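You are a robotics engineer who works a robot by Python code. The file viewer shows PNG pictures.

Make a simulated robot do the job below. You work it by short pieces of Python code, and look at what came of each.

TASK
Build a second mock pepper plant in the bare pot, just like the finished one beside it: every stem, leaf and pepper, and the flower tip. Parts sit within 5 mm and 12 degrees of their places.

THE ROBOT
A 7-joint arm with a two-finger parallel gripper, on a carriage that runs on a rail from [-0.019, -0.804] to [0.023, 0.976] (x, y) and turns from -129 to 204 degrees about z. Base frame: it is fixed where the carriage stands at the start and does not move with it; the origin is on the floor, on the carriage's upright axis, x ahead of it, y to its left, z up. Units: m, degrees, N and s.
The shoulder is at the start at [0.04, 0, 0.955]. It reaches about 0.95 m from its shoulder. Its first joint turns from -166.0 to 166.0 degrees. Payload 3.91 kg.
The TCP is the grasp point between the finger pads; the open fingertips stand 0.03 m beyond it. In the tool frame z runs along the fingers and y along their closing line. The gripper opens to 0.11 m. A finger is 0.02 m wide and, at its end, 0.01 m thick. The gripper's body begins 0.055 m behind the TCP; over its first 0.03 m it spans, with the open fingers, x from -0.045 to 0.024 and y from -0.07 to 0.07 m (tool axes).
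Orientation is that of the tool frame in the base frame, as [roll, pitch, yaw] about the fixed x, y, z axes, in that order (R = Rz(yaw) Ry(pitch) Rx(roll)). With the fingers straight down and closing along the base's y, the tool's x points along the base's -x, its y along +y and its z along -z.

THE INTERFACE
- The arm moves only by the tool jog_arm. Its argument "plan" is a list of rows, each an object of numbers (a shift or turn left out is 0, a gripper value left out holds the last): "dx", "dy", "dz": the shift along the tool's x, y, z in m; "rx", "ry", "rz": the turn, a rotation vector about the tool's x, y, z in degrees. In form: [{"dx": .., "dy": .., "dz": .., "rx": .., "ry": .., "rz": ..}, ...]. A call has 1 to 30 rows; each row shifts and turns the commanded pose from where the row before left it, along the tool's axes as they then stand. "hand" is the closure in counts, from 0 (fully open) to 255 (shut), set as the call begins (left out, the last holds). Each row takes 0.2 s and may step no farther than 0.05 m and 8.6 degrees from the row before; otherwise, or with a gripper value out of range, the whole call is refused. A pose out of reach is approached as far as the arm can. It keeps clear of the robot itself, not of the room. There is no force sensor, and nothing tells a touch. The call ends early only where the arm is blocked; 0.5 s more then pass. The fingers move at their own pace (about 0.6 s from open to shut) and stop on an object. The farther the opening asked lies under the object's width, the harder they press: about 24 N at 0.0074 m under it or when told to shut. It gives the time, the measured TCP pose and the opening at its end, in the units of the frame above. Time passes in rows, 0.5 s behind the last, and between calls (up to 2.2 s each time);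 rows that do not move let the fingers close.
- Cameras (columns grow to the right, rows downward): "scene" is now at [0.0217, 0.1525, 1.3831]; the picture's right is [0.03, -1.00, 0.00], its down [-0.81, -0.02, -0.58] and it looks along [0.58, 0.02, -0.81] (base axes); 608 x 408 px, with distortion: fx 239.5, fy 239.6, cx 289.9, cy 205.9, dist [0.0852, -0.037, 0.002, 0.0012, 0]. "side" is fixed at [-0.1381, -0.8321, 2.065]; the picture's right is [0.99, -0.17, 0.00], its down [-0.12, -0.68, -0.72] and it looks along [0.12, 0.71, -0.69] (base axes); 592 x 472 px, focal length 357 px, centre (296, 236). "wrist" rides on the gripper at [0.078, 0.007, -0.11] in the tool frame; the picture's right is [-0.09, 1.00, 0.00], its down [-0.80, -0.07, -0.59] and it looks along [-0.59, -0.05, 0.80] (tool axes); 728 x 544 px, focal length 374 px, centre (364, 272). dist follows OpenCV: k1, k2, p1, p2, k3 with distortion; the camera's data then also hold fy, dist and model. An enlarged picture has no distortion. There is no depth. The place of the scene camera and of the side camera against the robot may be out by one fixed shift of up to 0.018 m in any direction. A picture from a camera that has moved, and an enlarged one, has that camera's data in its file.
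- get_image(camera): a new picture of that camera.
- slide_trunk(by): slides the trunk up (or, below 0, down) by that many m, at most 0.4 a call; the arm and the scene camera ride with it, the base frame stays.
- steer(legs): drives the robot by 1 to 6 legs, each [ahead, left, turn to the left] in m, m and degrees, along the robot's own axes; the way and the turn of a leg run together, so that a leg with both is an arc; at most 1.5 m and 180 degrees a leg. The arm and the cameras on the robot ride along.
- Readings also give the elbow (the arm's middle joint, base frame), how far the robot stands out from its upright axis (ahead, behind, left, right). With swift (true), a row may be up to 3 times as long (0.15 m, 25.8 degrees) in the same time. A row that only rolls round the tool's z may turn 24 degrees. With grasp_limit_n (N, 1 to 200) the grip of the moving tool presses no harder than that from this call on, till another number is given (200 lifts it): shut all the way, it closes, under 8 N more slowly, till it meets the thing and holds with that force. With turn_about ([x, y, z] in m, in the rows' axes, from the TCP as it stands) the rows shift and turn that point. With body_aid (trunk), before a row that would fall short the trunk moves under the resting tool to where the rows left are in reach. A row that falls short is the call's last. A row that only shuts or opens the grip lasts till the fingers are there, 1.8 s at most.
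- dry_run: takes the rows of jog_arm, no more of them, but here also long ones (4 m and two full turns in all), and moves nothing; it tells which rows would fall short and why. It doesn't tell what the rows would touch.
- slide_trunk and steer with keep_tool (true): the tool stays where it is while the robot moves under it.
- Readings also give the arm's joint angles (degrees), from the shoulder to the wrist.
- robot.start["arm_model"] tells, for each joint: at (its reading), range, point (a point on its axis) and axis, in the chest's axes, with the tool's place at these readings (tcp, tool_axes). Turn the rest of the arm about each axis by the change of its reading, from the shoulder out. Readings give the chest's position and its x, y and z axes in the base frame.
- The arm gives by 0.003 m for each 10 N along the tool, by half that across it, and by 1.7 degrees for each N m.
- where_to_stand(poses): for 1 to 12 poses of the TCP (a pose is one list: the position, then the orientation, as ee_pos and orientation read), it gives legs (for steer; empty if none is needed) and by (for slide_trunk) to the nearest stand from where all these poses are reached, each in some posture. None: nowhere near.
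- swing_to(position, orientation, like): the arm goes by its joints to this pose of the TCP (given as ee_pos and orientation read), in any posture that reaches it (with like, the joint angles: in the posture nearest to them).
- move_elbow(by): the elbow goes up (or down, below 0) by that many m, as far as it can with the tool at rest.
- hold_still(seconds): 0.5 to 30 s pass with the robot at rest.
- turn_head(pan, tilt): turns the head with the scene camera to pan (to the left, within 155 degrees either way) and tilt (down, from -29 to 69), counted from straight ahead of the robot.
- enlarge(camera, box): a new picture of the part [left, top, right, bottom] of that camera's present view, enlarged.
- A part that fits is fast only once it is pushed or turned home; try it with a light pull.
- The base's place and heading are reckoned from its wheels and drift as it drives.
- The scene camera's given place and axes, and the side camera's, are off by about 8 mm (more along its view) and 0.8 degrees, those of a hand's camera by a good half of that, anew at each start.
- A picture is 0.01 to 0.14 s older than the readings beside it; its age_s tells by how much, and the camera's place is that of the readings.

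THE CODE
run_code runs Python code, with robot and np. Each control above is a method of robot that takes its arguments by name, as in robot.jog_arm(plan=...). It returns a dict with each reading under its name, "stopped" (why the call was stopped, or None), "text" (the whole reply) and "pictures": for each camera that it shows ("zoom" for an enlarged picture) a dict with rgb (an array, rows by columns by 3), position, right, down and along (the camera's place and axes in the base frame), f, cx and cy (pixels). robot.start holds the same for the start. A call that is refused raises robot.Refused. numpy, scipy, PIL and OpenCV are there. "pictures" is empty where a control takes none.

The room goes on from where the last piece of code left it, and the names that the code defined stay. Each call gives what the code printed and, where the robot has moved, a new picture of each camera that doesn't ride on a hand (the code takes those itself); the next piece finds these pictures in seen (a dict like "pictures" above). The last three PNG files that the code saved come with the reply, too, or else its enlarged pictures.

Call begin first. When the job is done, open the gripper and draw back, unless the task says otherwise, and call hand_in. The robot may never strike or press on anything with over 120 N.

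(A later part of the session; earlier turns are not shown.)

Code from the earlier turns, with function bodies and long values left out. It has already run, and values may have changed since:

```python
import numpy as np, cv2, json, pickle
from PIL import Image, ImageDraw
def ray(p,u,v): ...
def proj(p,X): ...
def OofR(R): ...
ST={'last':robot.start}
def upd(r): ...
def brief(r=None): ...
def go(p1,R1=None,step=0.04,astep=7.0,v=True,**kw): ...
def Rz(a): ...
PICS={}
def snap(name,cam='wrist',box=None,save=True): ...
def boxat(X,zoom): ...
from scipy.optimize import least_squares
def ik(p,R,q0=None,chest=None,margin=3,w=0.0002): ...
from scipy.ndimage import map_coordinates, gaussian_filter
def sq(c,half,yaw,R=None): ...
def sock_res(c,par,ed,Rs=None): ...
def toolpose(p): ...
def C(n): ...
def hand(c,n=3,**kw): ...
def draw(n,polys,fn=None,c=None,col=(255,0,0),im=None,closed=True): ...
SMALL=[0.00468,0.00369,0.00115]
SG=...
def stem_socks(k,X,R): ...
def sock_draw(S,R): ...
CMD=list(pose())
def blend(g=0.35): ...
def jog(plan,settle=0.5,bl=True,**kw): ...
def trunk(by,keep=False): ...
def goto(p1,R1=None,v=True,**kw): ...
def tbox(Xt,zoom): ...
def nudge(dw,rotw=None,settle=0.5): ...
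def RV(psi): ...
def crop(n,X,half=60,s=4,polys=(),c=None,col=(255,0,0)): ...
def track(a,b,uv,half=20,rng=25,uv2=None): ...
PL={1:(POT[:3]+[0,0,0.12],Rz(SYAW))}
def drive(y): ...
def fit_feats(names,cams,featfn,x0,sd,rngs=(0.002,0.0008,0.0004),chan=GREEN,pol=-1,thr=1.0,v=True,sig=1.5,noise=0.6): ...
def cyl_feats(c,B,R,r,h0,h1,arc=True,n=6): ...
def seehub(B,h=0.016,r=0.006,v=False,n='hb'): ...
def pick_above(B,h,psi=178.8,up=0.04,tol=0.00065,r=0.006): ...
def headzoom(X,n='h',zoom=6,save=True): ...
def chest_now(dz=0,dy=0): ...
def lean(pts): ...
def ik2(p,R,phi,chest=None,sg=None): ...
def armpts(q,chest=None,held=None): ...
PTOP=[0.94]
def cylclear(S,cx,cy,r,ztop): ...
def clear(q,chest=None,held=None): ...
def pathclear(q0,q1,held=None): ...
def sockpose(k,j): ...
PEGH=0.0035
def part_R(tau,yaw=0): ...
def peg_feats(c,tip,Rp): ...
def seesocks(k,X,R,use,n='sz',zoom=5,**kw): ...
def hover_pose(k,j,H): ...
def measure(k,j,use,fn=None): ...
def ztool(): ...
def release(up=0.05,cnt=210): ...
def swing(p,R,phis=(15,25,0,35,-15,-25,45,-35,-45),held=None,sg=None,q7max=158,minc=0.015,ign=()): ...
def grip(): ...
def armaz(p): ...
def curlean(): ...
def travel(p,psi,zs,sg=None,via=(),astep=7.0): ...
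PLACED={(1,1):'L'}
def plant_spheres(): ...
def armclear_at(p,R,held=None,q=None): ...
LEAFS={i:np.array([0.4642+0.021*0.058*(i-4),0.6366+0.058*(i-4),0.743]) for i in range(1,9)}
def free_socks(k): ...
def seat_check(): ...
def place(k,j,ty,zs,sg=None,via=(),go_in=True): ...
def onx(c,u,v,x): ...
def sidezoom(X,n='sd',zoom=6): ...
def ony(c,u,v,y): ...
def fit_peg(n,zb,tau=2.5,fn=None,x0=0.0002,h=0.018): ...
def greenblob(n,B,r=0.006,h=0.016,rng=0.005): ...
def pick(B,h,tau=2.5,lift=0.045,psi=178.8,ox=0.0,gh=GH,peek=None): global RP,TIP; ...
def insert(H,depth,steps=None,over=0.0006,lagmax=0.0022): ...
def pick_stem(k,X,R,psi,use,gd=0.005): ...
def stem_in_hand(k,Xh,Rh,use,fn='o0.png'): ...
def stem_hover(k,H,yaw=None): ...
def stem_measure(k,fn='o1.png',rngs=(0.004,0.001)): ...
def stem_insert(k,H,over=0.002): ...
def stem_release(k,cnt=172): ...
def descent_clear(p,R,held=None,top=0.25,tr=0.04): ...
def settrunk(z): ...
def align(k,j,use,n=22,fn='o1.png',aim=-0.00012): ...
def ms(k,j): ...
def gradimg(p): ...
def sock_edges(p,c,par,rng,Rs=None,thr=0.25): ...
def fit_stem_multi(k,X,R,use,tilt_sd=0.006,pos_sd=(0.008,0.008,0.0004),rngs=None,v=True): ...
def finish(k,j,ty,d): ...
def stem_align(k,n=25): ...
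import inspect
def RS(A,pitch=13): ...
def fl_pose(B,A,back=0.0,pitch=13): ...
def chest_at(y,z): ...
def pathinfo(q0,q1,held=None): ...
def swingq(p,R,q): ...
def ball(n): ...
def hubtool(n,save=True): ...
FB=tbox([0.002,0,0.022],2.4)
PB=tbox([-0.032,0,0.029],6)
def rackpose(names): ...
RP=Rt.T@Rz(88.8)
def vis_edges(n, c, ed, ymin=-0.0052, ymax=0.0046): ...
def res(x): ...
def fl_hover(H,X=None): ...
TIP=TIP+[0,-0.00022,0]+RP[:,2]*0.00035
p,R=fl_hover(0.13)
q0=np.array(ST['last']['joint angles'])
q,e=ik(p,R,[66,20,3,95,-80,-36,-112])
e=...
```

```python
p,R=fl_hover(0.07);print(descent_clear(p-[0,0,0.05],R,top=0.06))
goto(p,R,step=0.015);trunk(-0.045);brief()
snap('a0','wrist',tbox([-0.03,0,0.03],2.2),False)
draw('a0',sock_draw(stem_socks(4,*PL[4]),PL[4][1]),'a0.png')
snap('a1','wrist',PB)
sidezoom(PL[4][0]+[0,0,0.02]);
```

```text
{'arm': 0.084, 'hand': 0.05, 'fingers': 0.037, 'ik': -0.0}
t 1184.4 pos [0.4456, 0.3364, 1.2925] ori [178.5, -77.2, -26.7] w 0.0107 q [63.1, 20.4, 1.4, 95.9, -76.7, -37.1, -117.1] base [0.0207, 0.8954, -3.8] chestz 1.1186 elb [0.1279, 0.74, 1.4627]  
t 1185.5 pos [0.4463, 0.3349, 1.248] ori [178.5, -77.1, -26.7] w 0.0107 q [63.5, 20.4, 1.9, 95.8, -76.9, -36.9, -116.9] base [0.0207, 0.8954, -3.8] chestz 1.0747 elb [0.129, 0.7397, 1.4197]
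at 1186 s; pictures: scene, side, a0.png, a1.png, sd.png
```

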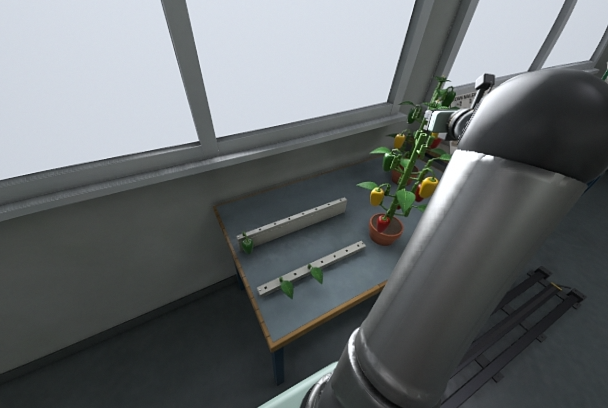

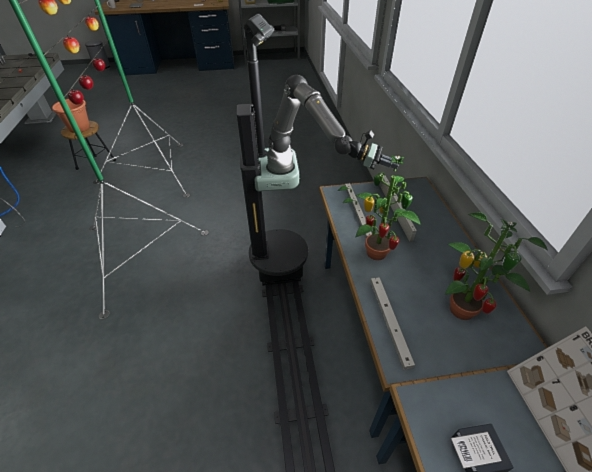

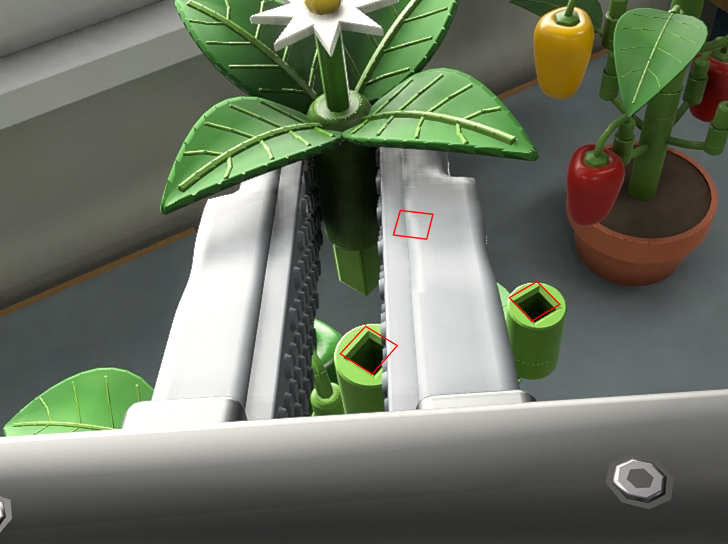

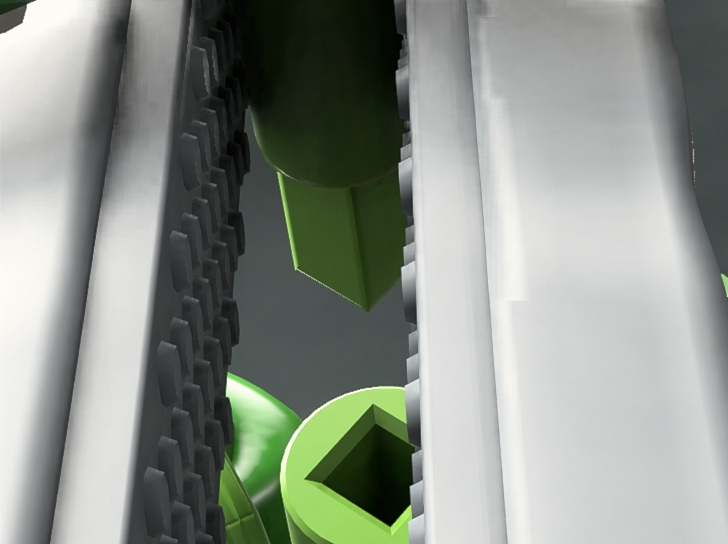

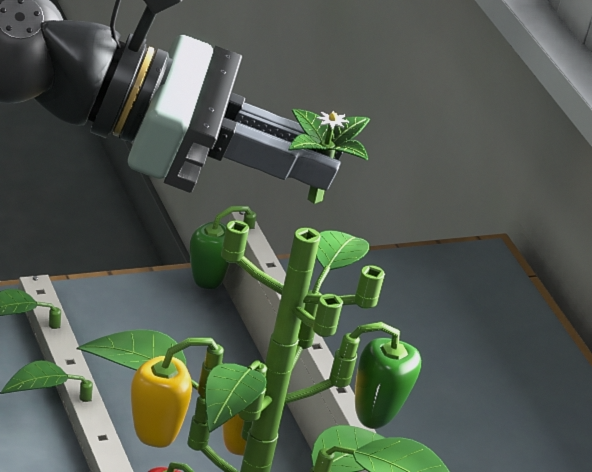

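```python
SC=np.array(robot.start['pictures']['side']['position'])
def side_off(tip,S,fn=None):
    p=sidezoom(S+[0,0,0.012],'sd');import os;os.remove('sd.png')
    v=S-SC;eu=np.array([v[1],-v[0],0]);eu/=np.linalg.norm(eu)
    im=p['rgb'].astype(float);g=cv2.GaussianBlur(im[...,1]-0.5*(im[...,0]+im[...,2]),(0,0),0.6)
    def prof(X,zs,a):
        out=[]
        for z in zs:
            uv=proj(p,X+[0,0,z]+a[:,None]*eu);out.append(map_coordinates(g,[uv[:,1]-.5,uv[:,0]-.5],order=1))
        return np.array(out)
    a=np.arange(-0.02,0.0201,0.0001)
    def centre(pr,half,a0):
        d=np.gradient(cv2.GaussianBlur(pr.mean(0)[None],(0,0),2)[0]);o=[]
        for sg in(-1,1):
            m=abs(a-a0-sg*half)<0.0025;s=np.where(m,-sg*d,-9);i=s.argmax();w=np.clip(s[i-12:i+13]-0.4*s[i],0,None);o.append((a[i-12:i+13]*w).sum()/w.sum())
        return np.mean(o),o[1]-o[0]
    S1=S+SOFF;t1=tip+SOFF
    pp=prof(t1,np.linspace(0.001,0.005,5),a);ps=prof(S1,np.linspace(-0.004,0.0,5),a)
    cp,wp=centre(pp,0.0048,0);cs,ws=centre(ps,0.0085,0)
    if fn:
        im=crop('sd',S1+[0,0,0.012],45,6,[[t1+eu*(cp+s*wp/2)+[0,0,z] for z in(0.001,0.005)] for s in(-1,1)]+[[S1+eu*(cs+s*ws/2)+[0,0,z] for z in(-0.004,0)] for s in(-1,1)],c=p);Image.fromarray(im).save(fn)
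    return eu,(S+eu*cs-tip-eu*cp)@eu,wp,ws
# fixed offset of the side camera, from the socket's pixel
ps=PICS['sd'];o,dv=ray(ps,306.7,235.0);S=PL[4][0];SOFF=o+dv*((S-o)@dv)/(dv@dv)-S;print(SOFF*1000)
t,Rt=toolpose(PICS['a1']);tip=t+Rt@TIP
print(side_off(tip,S,'o1.png'),(S-tip)*1000)
```

```text
[12.0078  5.2428 15.6132]
(array([ 0.8874, -0.4611,  0.    ]), np.float64(-0.0006102898163651135), np.float64(0.009554902568105442), np.float64(0.015150718205844883)) [  0.5168   0.981  -26.582 ]
at 1186 s; pictures: o1.png
```

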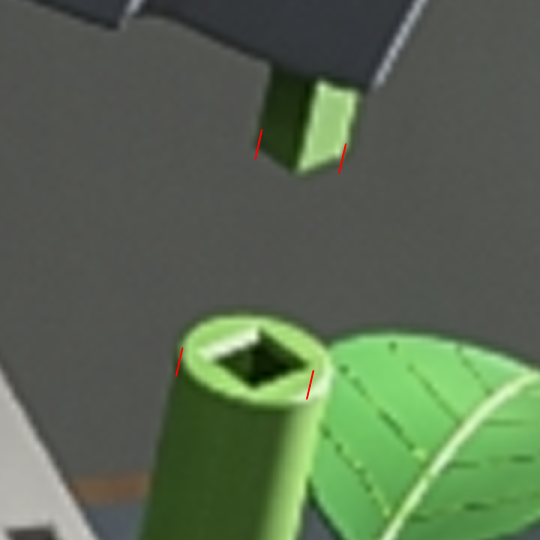

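```python
def side_off(tip,S,Rp,fn=None,hi=True):
    p=sidezoom(PL[4][0]+[0,0,0.012],'sd');import os;os.remove('sd.png')
    v=S-SC;eu=np.array([v[1],-v[0],0]);eu/=np.linalg.norm(eu);ev=np.cross([0,0,1],eu);ez=np.array([0,0,1.])
    def fs(c,x):
        X=S+SOFF+eu*x[0]+ez*x[1];th=np.radians(np.linspace(35,180,16) if hi else np.r_[np.linspace(30,50,4),np.linspace(135,180,7)]);o=np.cos(th)[:,None]*eu+np.sin(th)[:,None]*ev
        P=X+o*x[2];Tn=np.cross(ez,o)
        zs=np.linspace(-0.002,-0.01,4)[:,None]
        return np.vstack([P,X-eu*x[2]+zs*ez]),np.vstack([Tn,np.tile(ez,(4,1))]),np.vstack([o,np.tile(-eu,(4,1))])
    xs,E=fit_feats(['sd'],[p],fs,[0,0,0.0086],[.003,.003,.0003 if hi else 0.00002],rngs=(0.003,0.002),v=False,sig=0.8,noise=0.3)
    Q=sq(np.zeros(3),PEGH,0,Rp);L=Q[(Q@eu).argmin()];Rr=Q[(Q@eu).argmax()];N=Q[(Q@ev).argmin()]
    def fp(c,x):
        X=tip+SOFF+eu*x[0]+ez*x[1];P=[];Tn=[];On=[]
        for K,s in((L,-1),(Rr,1)):
            for z in np.linspace(0.0015,0.005,5):P.append(X+K+s*eu*x[2]+ez*z);Tn.append(ez);On.append(s*eu)
            if hi:
                for f in(0.3,0.5,0.7):P.append(X+K+(N-K)*f);Tn.append(N-K);On.append(-ez)
        return np.array(P),np.array(Tn),np.array(On)
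    xp,E2=fit_feats(['sd'],[p],fp,[xs[0],xs[1],-0.0001],[.003,.003,.0003],rngs=(0.003,0.002),v=False,sig=0.8,noise=0.3)
    if fn: Image.fromarray(crop('sd',S+SOFF+[0,0,0.012],45,6,[[q] for q in np.vstack([fs(p,xs)[0],fp(p,xp)[0]])],c=p)).save(fn)
    d=S+eu*xs[0]+ez*xs[1]-tip-eu*xp[0]-ez*xp[1]
    return eu,d@eu,d[2],xs[2],xp[2]
def wrist_sock(S,n='a1',fn=None,new=True):
    if new: snap(n,'wrist',tbox([-0.04,0,0.031],6),False)
    c=C(n);par=np.r_[S,292.0,SMALL]
    for rg in(40,8):
        ed=vis_edges(n,c,sock_edges(PICS[n],c,par,rg,None,0.05))
        def res(x): q=par.copy();q[:2]+=x[:2];q[3]=292+x[2];return np.r_[sock_res(c,q,ed),x[2]/1.5]
        s=least_squares(res,np.zeros(3),x_scale=[.001,.001,1],loss='soft_l1',f_scale=1);par[:2]+=s.x[:2];par[3]=292+s.x[2]
    if fn: draw(n,sock_draw([par],np.eye(3)),fn)
    return par,[(w,i) for w,i,e in ed],np.median(abs(s.fun))
def fl_measure(fn=False):
    S=PL[4][0];par,ed,r=wrist_sock(S,fn='o2.png' if fn else None);t,Rt=toolpose(PICS['a1']);tip=t+Rt@TIP;Rp=Rt@RP
    eu,du,dz,rs,wp=side_off(tip,par[:3],Rp,'o1.png' if fn else None)
    o=C('a1')['position'];dv=par[:3]-o;k=(du-(par[:3]-tip)@eu)/(dv@eu);S2=par[:3]+k*dv;d=S2-tip
    print('d u,v,z',np.round([d@eu*1000,d@np.cross([0,0,1],eu)*1000,d[2]*1000],2),'side dz %.1f'%(dz*1000),'wrist-only u %.2f'%((par[:3]-tip)@eu*1000),'S',(S2*1000).round(1),'yaw %.1f'%par[3],'peg rpy',OofR(Rz(112).T@Rp).round(2),len(ed),'res %.1f r %.2f %.2f'%(r,rs*1000,wp*1000))
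    return d,OofR(Rz(112).T@Rp),dz
fl_measure(True)
```

```text
d u,v,z [  0.3    0.65 -28.9 ] side dz -28.7 wrist-only u -1.22 S [ 464.1  326.3 1183.8] yaw 292.0 peg rpy [ 0.15 -0.03 -0.28] 4 res 0.4 r 8.60 0.10
at 1186 s; pictures: o2.png, o1.png
```

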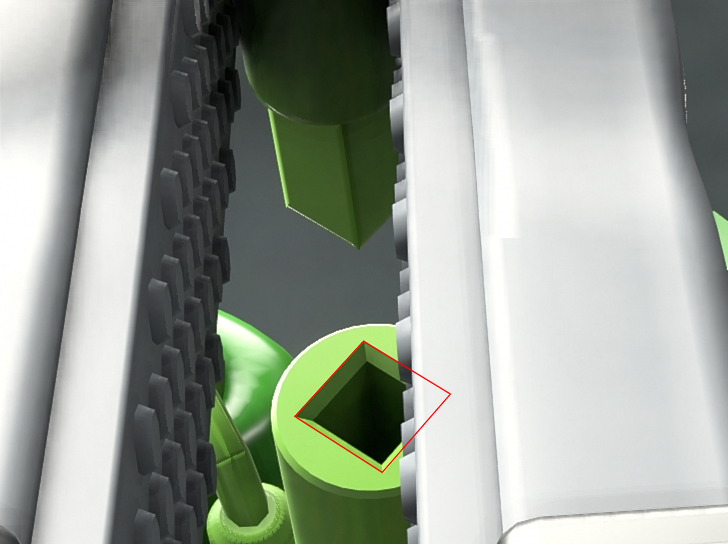

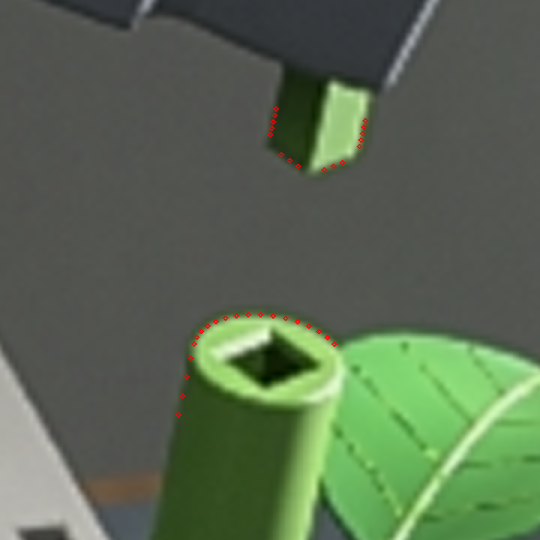

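```python
trunk(-0.0145)
PL4_old=PL[4];PL[4]=(np.array([0.4641,0.3263,1.1845]),PL[4][1]);SOFF=SOFF+[0,0.0005,0.0016]
for i in range(10):
    d,rel,dz=fl_measure(True)
    if np.hypot(*d[:2])<0.00033+0.00002*i and abs(rel).max()<0.8: print('aligned');break
    rot=np.where(abs(rel)>0.6,-rel,0)
    nudge([d[0]*0.9,d[1]*0.9,0],Rz(112)@rot)
brief()
```

```text
d u,v,z [ -0.04   0.52 -13.86] side dz -13.8 wrist-only u -0.41 S [ 464.1  327.1 1184. ] yaw 292.0 peg rpy [ 0.17 -0.04 -0.19] 4 res 0.5 r 8.69 0.19
d u,v,z [ -0.02  -0.63 -13.73] side dz -13.9 wrist-only u -0.29 S [ 463.7  327.  1184.1] yaw 292.0 peg rpy [ 0.14 -0.1  -0.28] 3 res 0.3 r 8.64 0.18
d u,v,z [  0.     0.47 -13.83] side dz -13.8 wrist-only u -0.66 S [ 463.9  326.9 1183.6] yaw 292.0 peg rpy [ 0.11 -0.09 -0.32] 4 res 0.5 r 8.66 0.12
d u,v,z [  0.65  -0.09 -12.85] side dz -13.0 wrist-only u -0.10 S [ 463.9  327.6 1183.5] yaw 292.0 peg rpy [ 0.11 -0.03 -0.31] 3 res 0.5 r 8.72 0.11
d u,v,z [ -0.36  -0.01 -13.92] side dz -13.9 wrist-only u -1.14 S [ 464.   326.8 1183.4] yaw 292.0 peg rpy [ 0.09 -0.09 -0.26] 4 res 0.5 r 8.64 0.15
aligned
t 1190.5 pos [0.4455, 0.3362, 1.2326] ori [178.5, -77.1, -26.7] w 0.0107 q [63.5, 20.5, 1.9, 95.9, -76.7, -36.9, -117.2] base [0.0207, 0.8954, -3.8] chestz 1.0618 elb [0.1266, 0.7397, 1.4044]
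at 1191 s; pictures: scene, side, o2.png, o1.png
```

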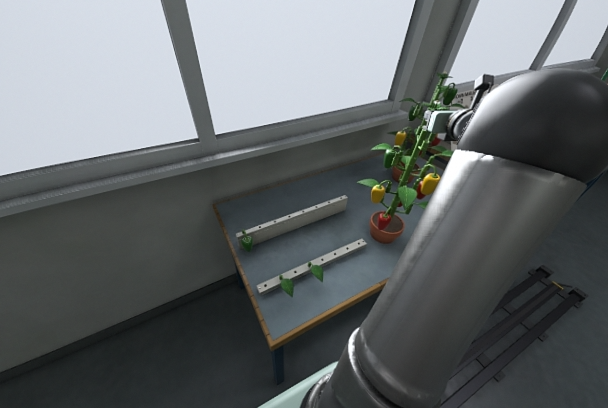

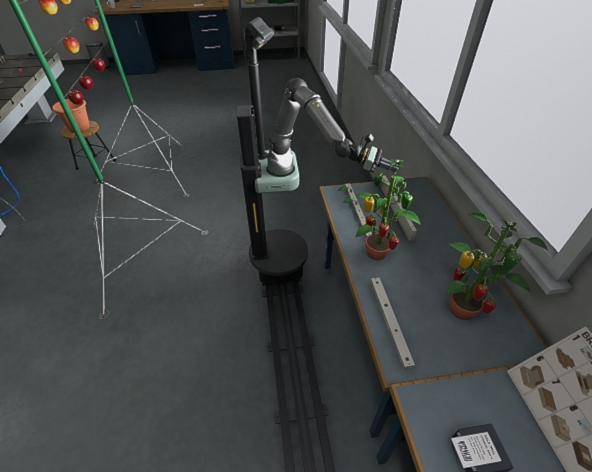

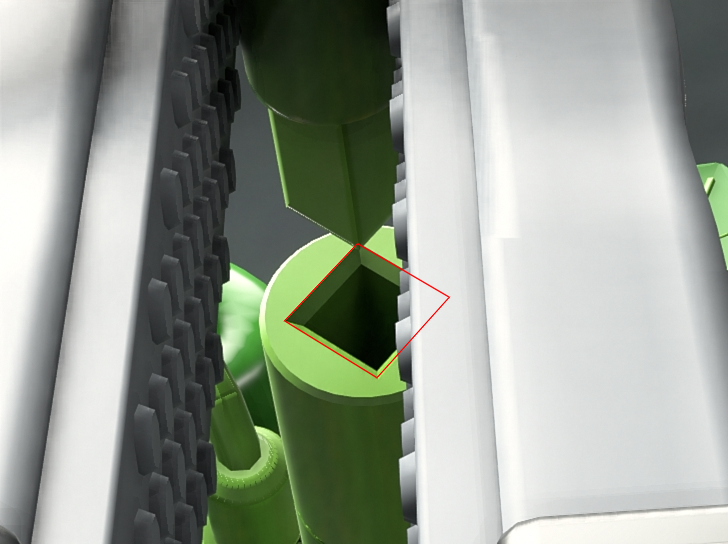

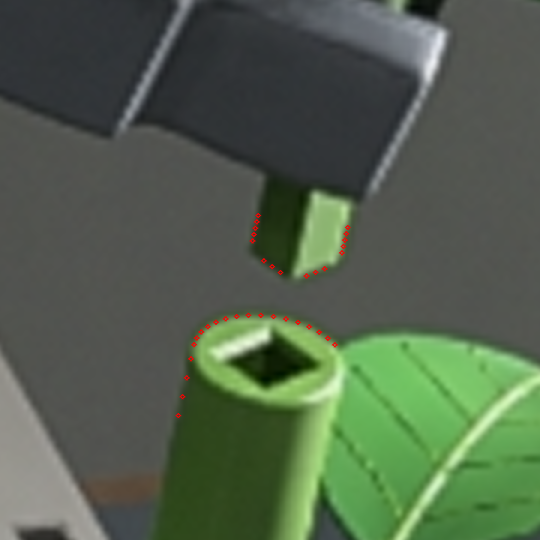

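```python
H=0.0139;done=0;ims=[];sds=[]
def flstep(g):
    global done
    trunk(-(H+g-done));done=H+g
    a=snap('i','wrist',PB,False)['rgb'][60:420,220:450];snap('g9','wrist',FB,False)
    sidezoom(PL[4][0]+[0,0,0.012],'sd');b=crop('sd',PL[4][0]+SOFF+[0,0,0.012],28.75,4,c=PICS['sd'])
    print('depth %.1f'%(g*1000),'flower shift',track('g0','g9',(337,95),30)[0].round(1),'z',ST['last']['ee_pos'][2])
    ims.append(np.vstack([a,b[:230,:230]]))
for g in(-0.003,0.0,0.0015,0.003): flstep(g)
import os;os.remove('sd.png');Image.fromarray(np.hstack(ims)).save('o1.png')
```

```text
depth -3.0 flower shift [ 0.1 -0.5] z 1.2213
depth 0.0 flower shift [ 0.  -0.5] z 1.2189
depth 1.5 flower shift [-0.  -0.5] z 1.2166
depth 3.0 flower shift [-0.1 -0.5] z 1.2151
at 1193 s; pictures: scene, side, o1.png
```

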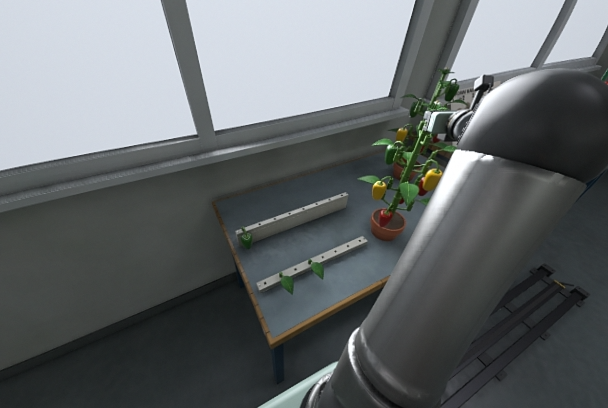

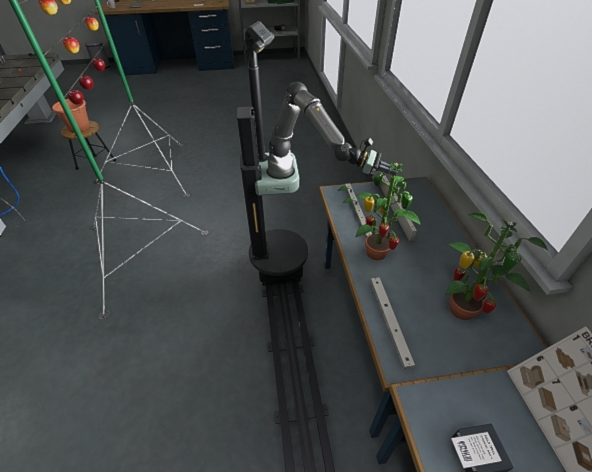

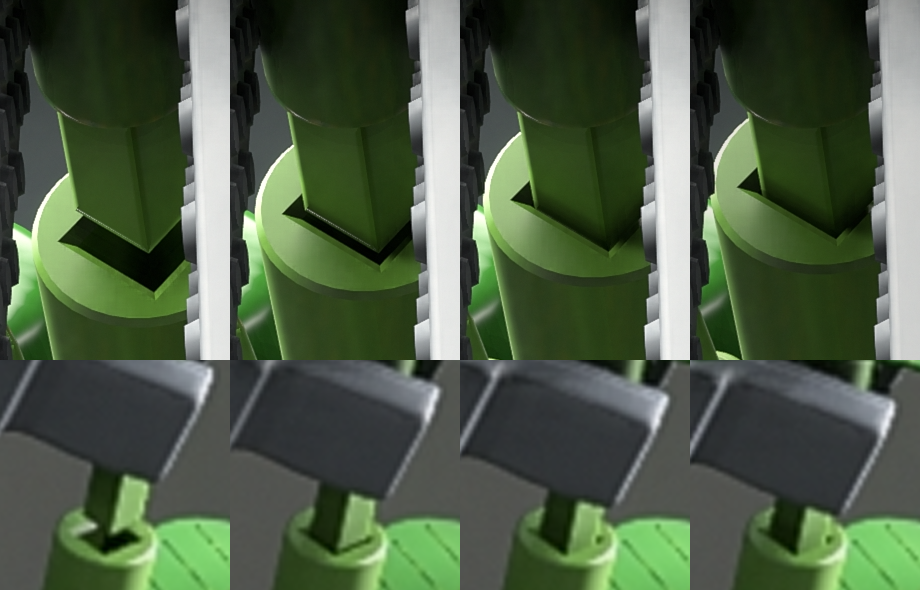

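```python
ims=[]
for g in(0.006,0.010,0.013,0.015,0.016,0.0168): flstep(g)
os.remove('sd.png');Image.fromarray(np.hstack(ims)).save('o1.png')
```

```text
depth 6.0 flower shift [-0.  -0.4] z 1.2123
depth 10.0 flower shift [ 0.  -0.4] z 1.2091
depth 13.0 flower shift [ 0.  -0.4] z 1.2049
depth 15.0 flower shift [ 0.  -0.4] z 1.2044
depth 16.0 flower shift [-0.  -0.5] z 1.2043
depth 16.8 flower shift [ 0.  -0.4] z 1.2043
at 1196 s; pictures: scene, side, o1.png
```

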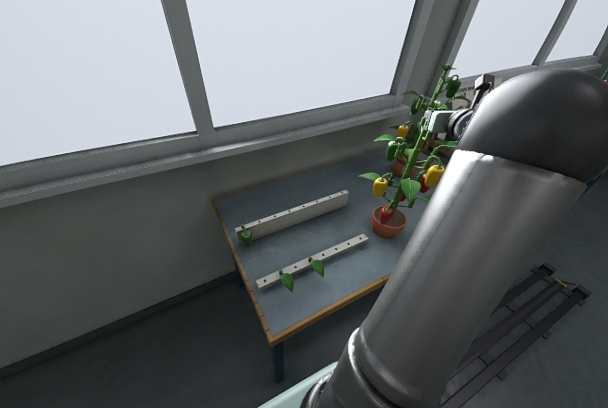

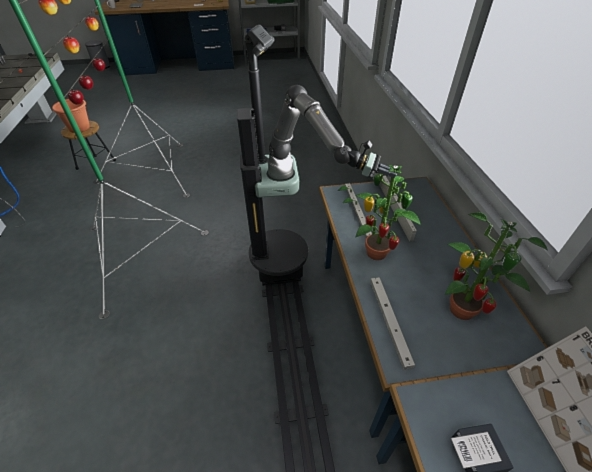

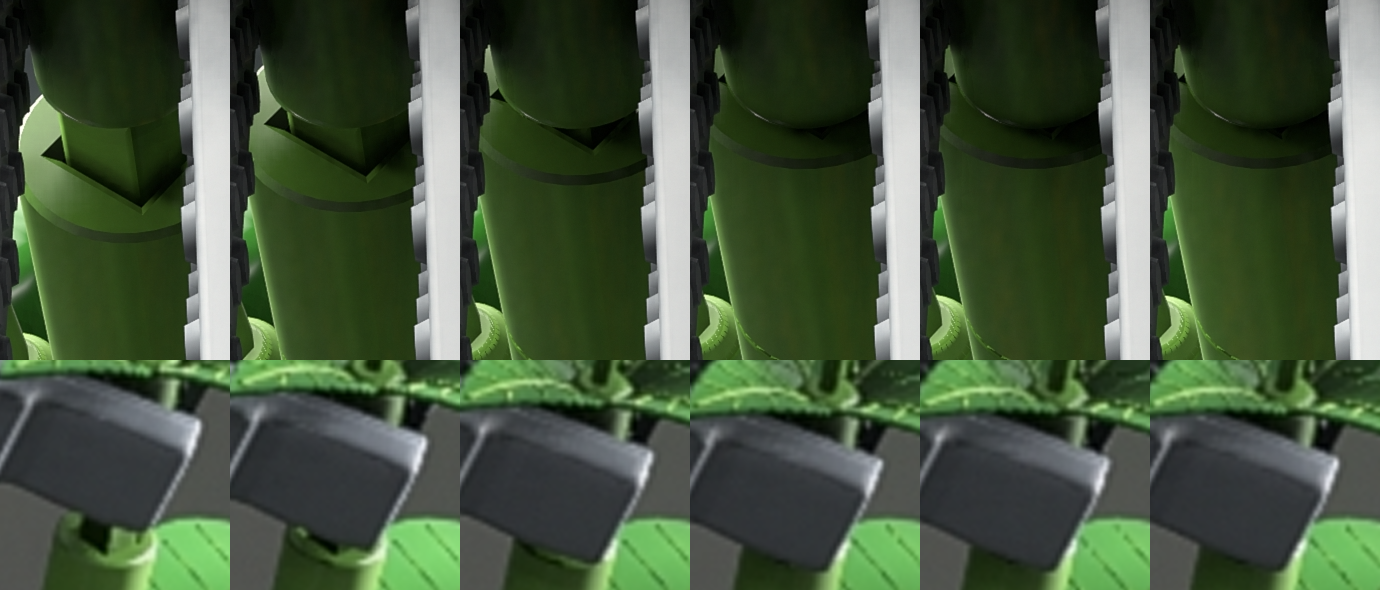

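```python
trunk(0.0014);print(hand(205,n=5,grasp_limit_n=200));snap('o1','wrist',FB)
jog([dict(dz=-0.005)]*4);snap('o2','wrist',FB)
jog([dict(dz=-0.01)]*4);snap('o3','wrist',boxat(PL[4][0]+[0,0,0.015],2.5));brief()
PLACED[4,0]='F'
```

```text
0.0216
t 1201.7 pos [0.3951, 0.3625, 1.2156] ori [178.4, -77.2, -26.4] w 0.0216 q [66.3, 13.7, -0.3, 103.5, -78.4, -42.1, -117.1] base [0.0207, 0.8954, -3.8] chestz 1.0303 elb [0.1025, 0.7731, 1.39]
at 1202 s; pictures: scene, side, o1.png, o2.png, o3.png
```

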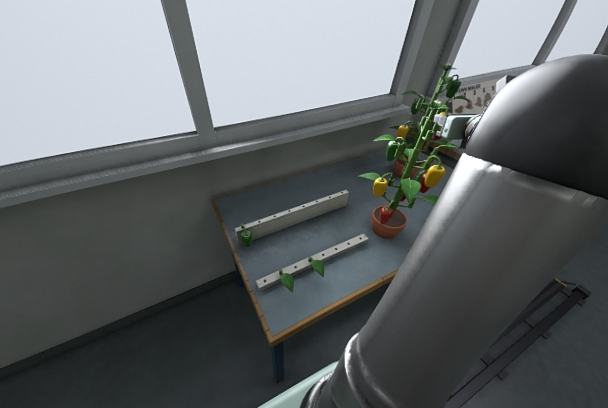

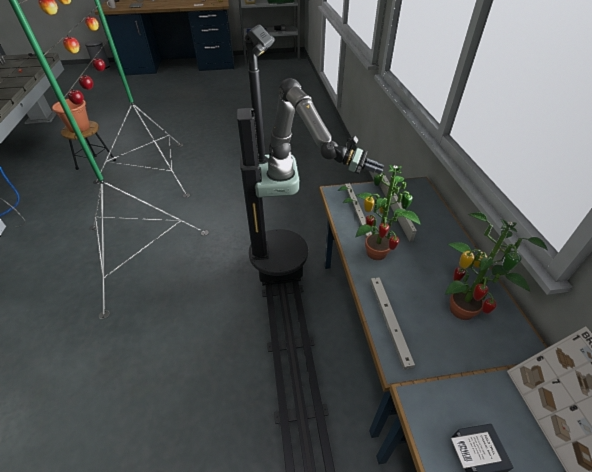

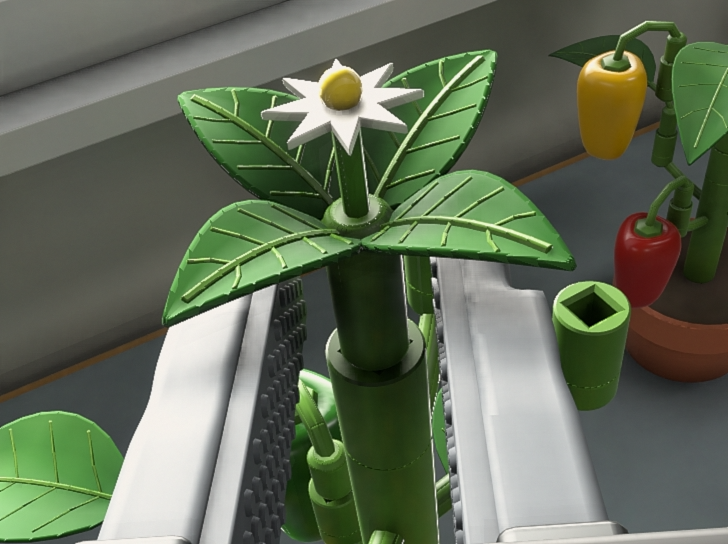

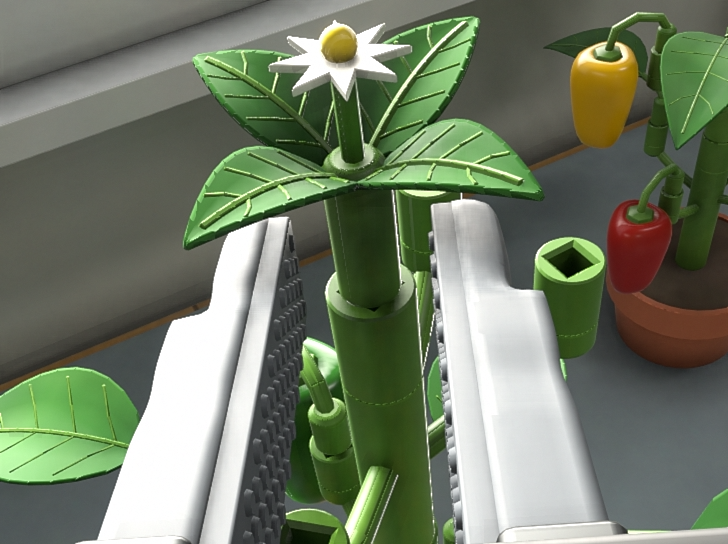

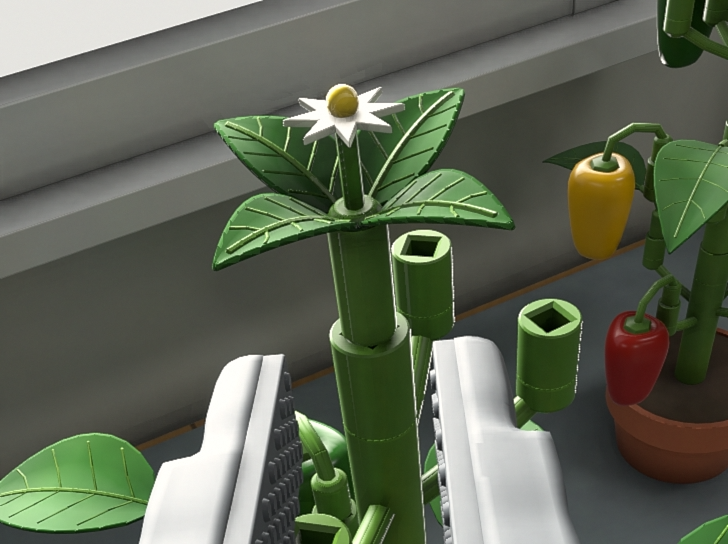

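```python
PL[4]=PL4_old
def free_socks(k): return [j for j in range(0,len(SG[k]['cups'])+1) if (k,j) not in PLACED and not (j==0 and k<4)]
_ps=plant_spheres
def plant_spheres():
    X=PL[4][0];F=[np.r_[X+[0,0,z],r] for z,r in((0.01,0.007),(0.025,0.007),(0.046,0.011))]
    for i in range(4):
        for rr,w in((0.018,0.009),(0.026,0.007),(0.033,0.004)): F.append(np.r_[X+Rz(292+90*i)@[rr,0,0.036],w])
    return np.vstack([_ps(),F])
PTOP[0]=1.24
jog([dict(dz=-0.01)]*2);trunk(0.10);upd(robot.hold_still(seconds=0.5));blend();brief()
q0=np.array(ST['last']['joint angles'])
p=np.array([0.50,0.72,1.25]);R=RV(100)
for q in ik2(p,R,0): print(q.round(0));pathinfo(q0,q)
```

```text
t 1205.2 pos [0.3766, 0.3728, 1.3184] ori [178.4, -77.3, -26.2] w 0.0216 q [67.8, 11.4, -0.7, 105.8, -79.5, -43.7, -116.6] base [0.0207, 0.8954, -3.8] chestz 1.1306 elb [0.097, 0.7859, 1.4973]  
[  18.   11.   -0.   91.    0.   78. -121.]
0.00 [0.375 0.37  1.32 ] toolz [ 0.86 -0.46 -0.22] toolx [ 0.2  -0.1   0.98] plant 0.091 low 1.288 xmax 0.412
0.12 [0.403 0.354 1.329] toolz [ 0.76 -0.61 -0.23] toolx [ 0.15 -0.17  0.97] plant 0.080 low 1.296 xmax 0.441
0.25 [0.426 0.354 1.329] toolz [ 0.65 -0.71 -0.28] toolx [ 0.1  -0.28  0.95] plant 0.073 low 1.297 xmax 0.464
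0.38 [0.447 0.37  1.318] toolz [ 0.53 -0.75 -0.39] toolx [ 0.06 -0.42  0.9 ] plant 0.057 low 1.291 xmax 0.484
0.50 [0.466 0.405 1.3  ] toolz [ 0.43 -0.73 -0.53] toolx [ 0.03 -0.58  0.81] plant 0.052 low 1.272 xmax 0.505
0.62 [0.484 0.46  1.277] toolz [ 0.33 -0.63 -0.7 ] toolx [ 0.02 -0.74  0.68] plant 0.081 low 1.247 xmax 0.532
0.75 [0.498 0.534 1.257] toolz [ 0.24 -0.47 -0.85] toolx [ 0.05 -0.87  0.49] plant 0.150 low 1.225 xmax 0.555
0.88 [0.505 0.623 1.247] toolz [ 0.14 -0.24 -0.96] toolx [ 0.1  -0.96  0.26] plant 0.213 low 1.214 xmax 0.570
1.00 [0.5  0.72 1.25] toolz [ 0. -0. -1.] toolx [ 0.17 -0.98  0.  ] plant 0.283 low 1.218 xmax 0.576
at 1205 s; pictures: scene, side
```

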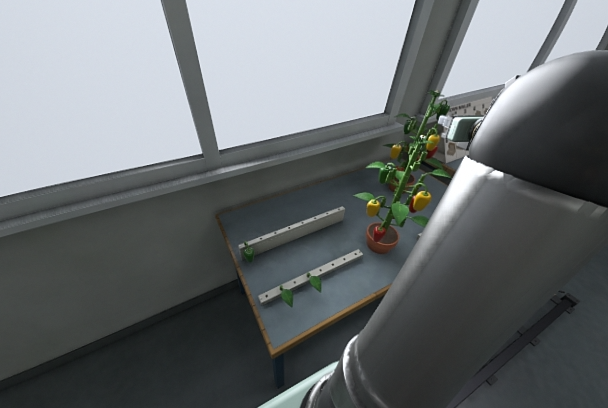

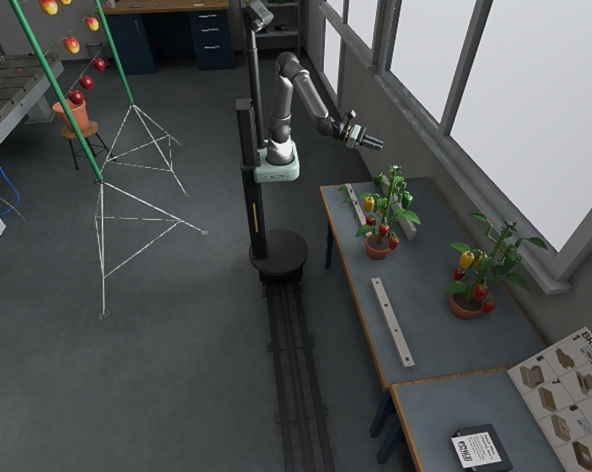

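```python
go(CMD[0]+[0,0.03,0.05],step=0.02)
q0=np.array(ST['last']['joint angles'])
p=np.array([0.49,1.11,1.29]);R=RV(150)
q=ik2(p,R,0,sg=-1)[0];print(q.round(0));pathinfo(q0,q)
Pl=plant_spheres();mc=min((np.linalg.norm(S[:,None,:3]-Pl[None,:,:3],axis=2)-S[:,None,3]-Pl[None,:,3]).min() for S in [armpts(q0+(q-q0)*t) for t in np.linspace(0,1,30)])
assert mc>0.08
swingq(p,R,q);drive(0.48)
```

```text
t 1207.0 pos [0.3771, 0.4022, 1.3689] ori [178.5, -77.3, -26.4] w 0.0216 q [66.3, 5.0, -0.7, 105.8, -85.8, -41.6, -107.4] base [0.0207, 0.8954, -3.8] chestz 1.1306 elb [0.0859, 0.8285, 1.5053]  
[ -31.   13.   -0.   83.    0.   84. -123.]
0.00 [0.377 0.402 1.368] toolz [ 0.86 -0.46 -0.22] toolx [ 0.2  -0.1   0.98] plant 0.138 low 1.336 xmax 0.414
0.12 [0.454 0.416 1.386] toolz [ 0.82 -0.54 -0.19] toolx [ 0.14 -0.13  0.98] plant 0.139 low 1.350 xmax 0.492
0.25 [0.524 0.455 1.39 ] toolz [ 0.78 -0.59 -0.22] toolx [ 0.1  -0.22  0.97] plant 0.159 low 1.352 xmax 0.562
0.38 [0.582 0.52  1.38 ] toolz [ 0.74 -0.6  -0.32] toolx [ 0.11 -0.35  0.93] plant 0.206 low 1.346 xmax 0.620
0.50 [0.624 0.611 1.358] toolz [ 0.69 -0.55 -0.47] toolx [ 0.19 -0.5   0.85] plant 0.278 low 1.331 xmax 0.662
0.62 [0.642 0.726 1.33 ] toolz [ 0.62 -0.43 -0.66] toolx [ 0.32 -0.62  0.71] plant 0.341 low 1.300 xmax 0.679
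0.75 [0.629 0.857 1.305] toolz [ 0.49 -0.27 -0.83] toolx [ 0.51 -0.68  0.52] plant 0.439 low 1.273 xmax 0.663
0.88 [0.577 0.991 1.289] toolz [ 0.28 -0.11 -0.95] toolx [ 0.71 -0.65  0.28] plant 0.479 low 1.256 xmax 0.643
1.00 [0.49 1.11 1.29] toolz [ 0.  0. -1.] toolx [ 0.87 -0.5  -0.  ] plant 0.479 low 1.258 xmax 0.601
t 1211.8 pos [0.4901, 1.1101, 1.2897] ori [-179.8, -0.2, -29.9] w 0.0216 q [-29.6, 12.4, 1.1, 83.5, -0.3, 83.9, -122.9] base [0.0207, 0.8954, -3.8] chestz 1.1317 elb [0.1682, 0.9471, 1.4945]  
t 1215.3 pos [0.4826, 0.689, 1.2907] ori [-179.9, -0.2, -30.5] w 0.0216 q [-29.6, 12.3, 1.1, 83.6, -0.3, 83.9, -123.0] base [0.009, 0.4808, -4.3] chestz 1.1323 elb [0.1583, 0.5258, 1.4963]
at 1215 s; pictures: scene, side
```

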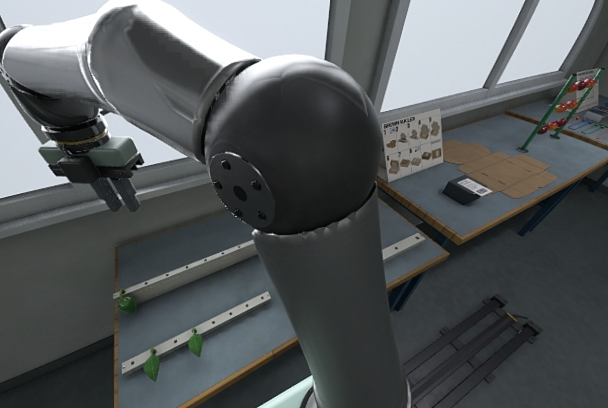

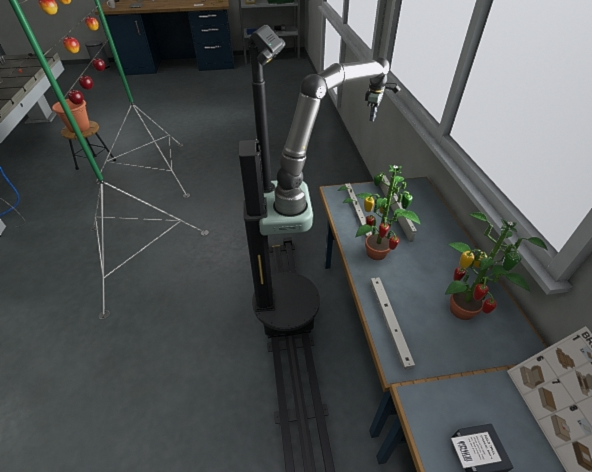

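```python
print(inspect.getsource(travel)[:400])
settrunk(1.06)
travel(LEAFS[5]+[0,0,0.08],178.8,1.25,sg=-1)
c=descent_clear(LEAFS[5]+[0,0,0.0325],RV(178.8),top=0.35);print(c);assert min(c['arm'],c['hand'])>0.03
pick(LEAFS[5],0.02);brief();print(TIP*1000,OofR(RP))
```

```text
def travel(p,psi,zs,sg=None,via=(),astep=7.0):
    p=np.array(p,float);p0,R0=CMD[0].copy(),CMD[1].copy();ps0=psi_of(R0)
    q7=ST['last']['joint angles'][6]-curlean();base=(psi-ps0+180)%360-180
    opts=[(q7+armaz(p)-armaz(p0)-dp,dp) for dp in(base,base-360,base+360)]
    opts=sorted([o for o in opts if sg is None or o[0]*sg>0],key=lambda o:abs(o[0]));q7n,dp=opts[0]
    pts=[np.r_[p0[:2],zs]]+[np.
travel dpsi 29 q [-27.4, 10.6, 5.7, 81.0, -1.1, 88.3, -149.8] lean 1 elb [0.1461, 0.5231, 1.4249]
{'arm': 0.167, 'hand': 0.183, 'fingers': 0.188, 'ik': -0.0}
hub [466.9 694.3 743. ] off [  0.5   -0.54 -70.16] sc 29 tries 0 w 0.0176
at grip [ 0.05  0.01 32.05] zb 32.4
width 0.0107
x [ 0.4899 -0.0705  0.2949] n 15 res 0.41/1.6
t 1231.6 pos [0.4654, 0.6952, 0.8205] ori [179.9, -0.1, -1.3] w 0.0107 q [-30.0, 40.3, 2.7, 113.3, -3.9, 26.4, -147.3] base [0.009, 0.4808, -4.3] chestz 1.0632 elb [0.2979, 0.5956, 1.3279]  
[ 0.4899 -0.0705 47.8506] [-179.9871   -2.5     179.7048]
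at 1232 s; pictures: scene, side, o0.png
```

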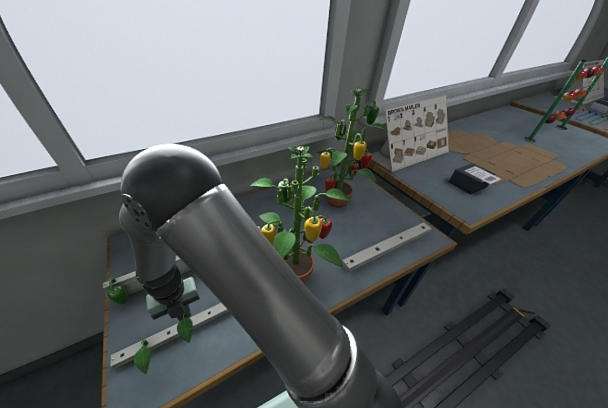

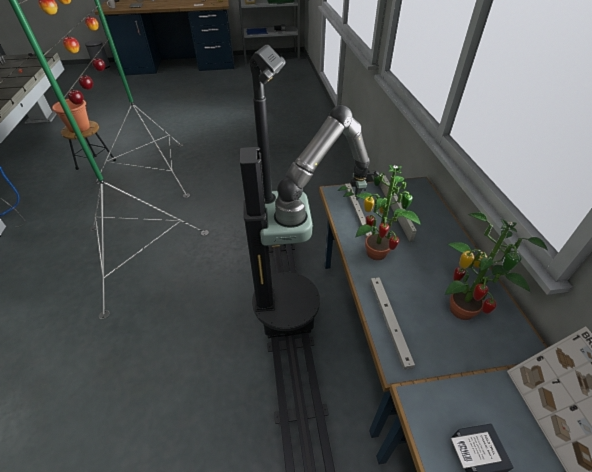

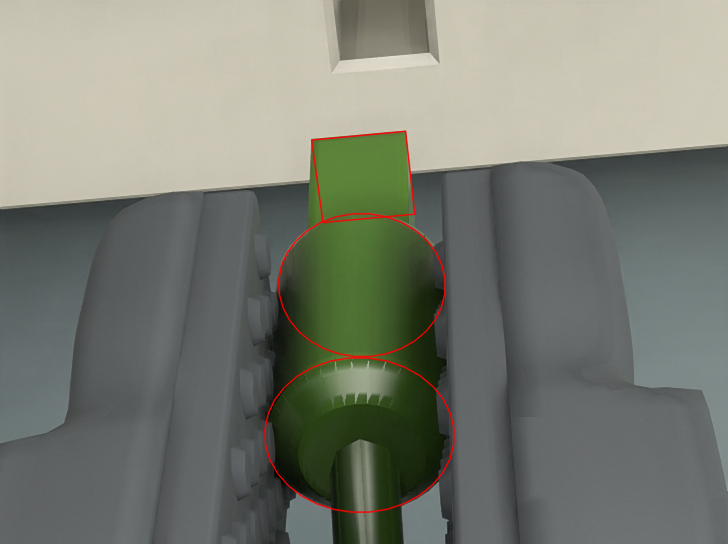

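```python
trunk(0.03)
d=place(4,1,'l',1.32,go_in=False);brief()
snap('w','wrist',tbox([0.02,0,0.06],1.5));sidezoom(PL[4][0]);
```

```text
travel dpsi -222 q [-6.2, 15.7, -32.4, 71.3, 8.5, 95.2, 14.3] lean -11 elb [0.1847, 0.4597, 1.4525]
{'arm': 0.052, 'hand': 0.029, 'fingers': 0.002, 'ik': -0.0}
fit [1, 3] X [ 463.7  326.9 1186.2] rpy [  0.31  -0.31 -67.99] res 0.36   sock-tip [ -0.35   0.63 -23.09] peg rpy in socket [ 0.04  0.24 -0.18] | local [ -0.69   0.22 -23.09] tries 7
t 1253.8 pos [0.5003, 0.2935, 1.2452] ori [179.9, 2.7, 136.5] w 0.0107 q [-8.3, 13.1, -31.6, 86.2, 6.4, 80.1, 15.8] base [0.009, 0.4808, -4.3] chestz 1.0974 elb [0.168, 0.4637, 1.4584]
at 1254 s; pictures: scene, side, o1.png, w.png, sd.png
```

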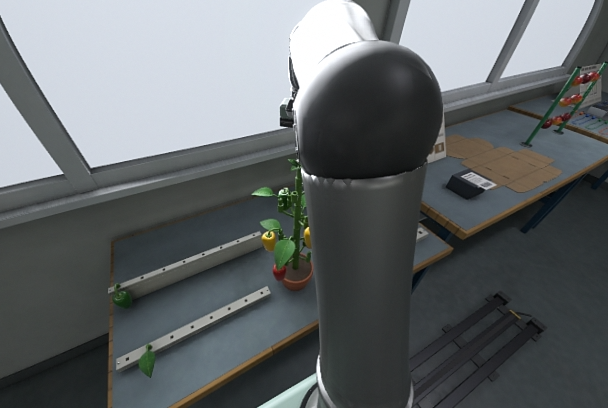

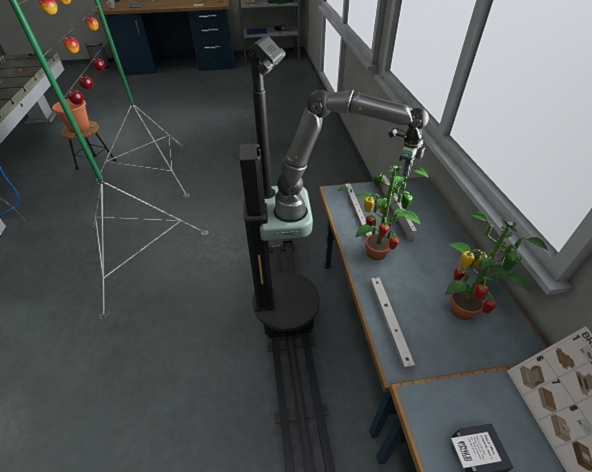

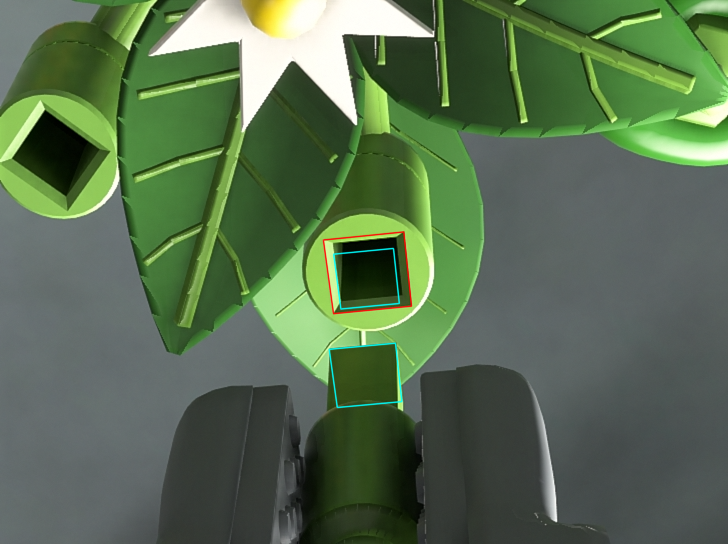

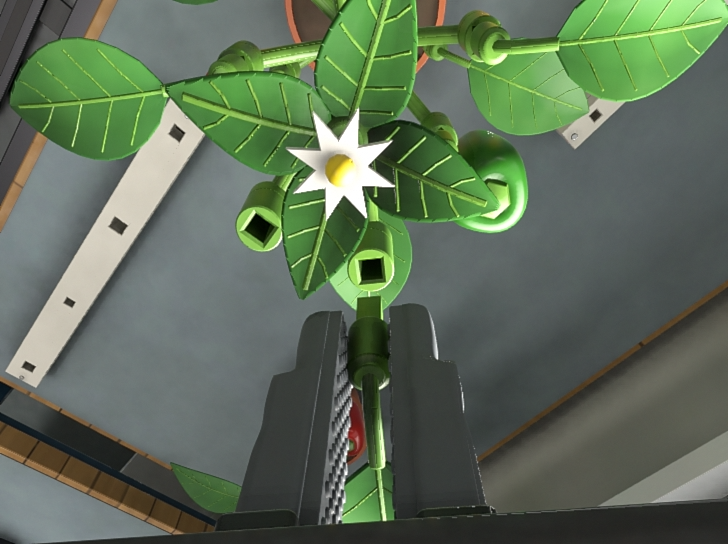

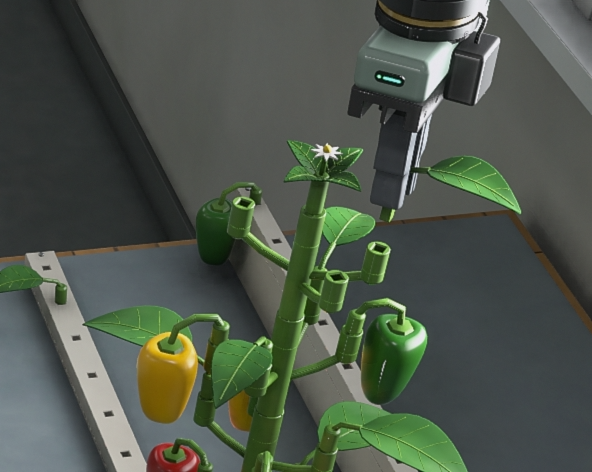

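```python
finish(4,1,'l',d);brief();sidezoom(PL[4][0]);
```

```text
lags [ 0.8 -0.2  0.6  0.3  0.4 -0.1 -0.4 -0.1]
extra 1 mm: cup shift px [-3.1 19.5] (free would be +5.5) hub [-0.1 -0. ]
extra 1 mm: cup shift px [-7.5 25. ] (free would be +5.5) hub [-0.2  0.1]
extra 1 mm: cup shift px [-1.9 25. ] (free would be +5.5) hub [-0.2 -0.1]
extra 1 mm: cup shift px [ 0.7 12.9] (free would be +5.5) hub [0. 0.]
extra 1 mm: cup shift px [2.1 9.8] (free would be +5.5) hub [-0.   0.2]
Traceback (most recent call last):
  File "code163", line 1, in <module>
    finish(4,1,'l',d);brief();sidezoom(PL[4][0]);
    ~~~~~~^^^^^^^^^^^
  File "code116", line 7, in finish
    else: raise RuntimeError('not home')
          ^^^^^^^^^^^^^^^^^^^^^^^^^^^^^^
RuntimeError: not home
at 1268 s; pictures: scene, side, o2.png
```

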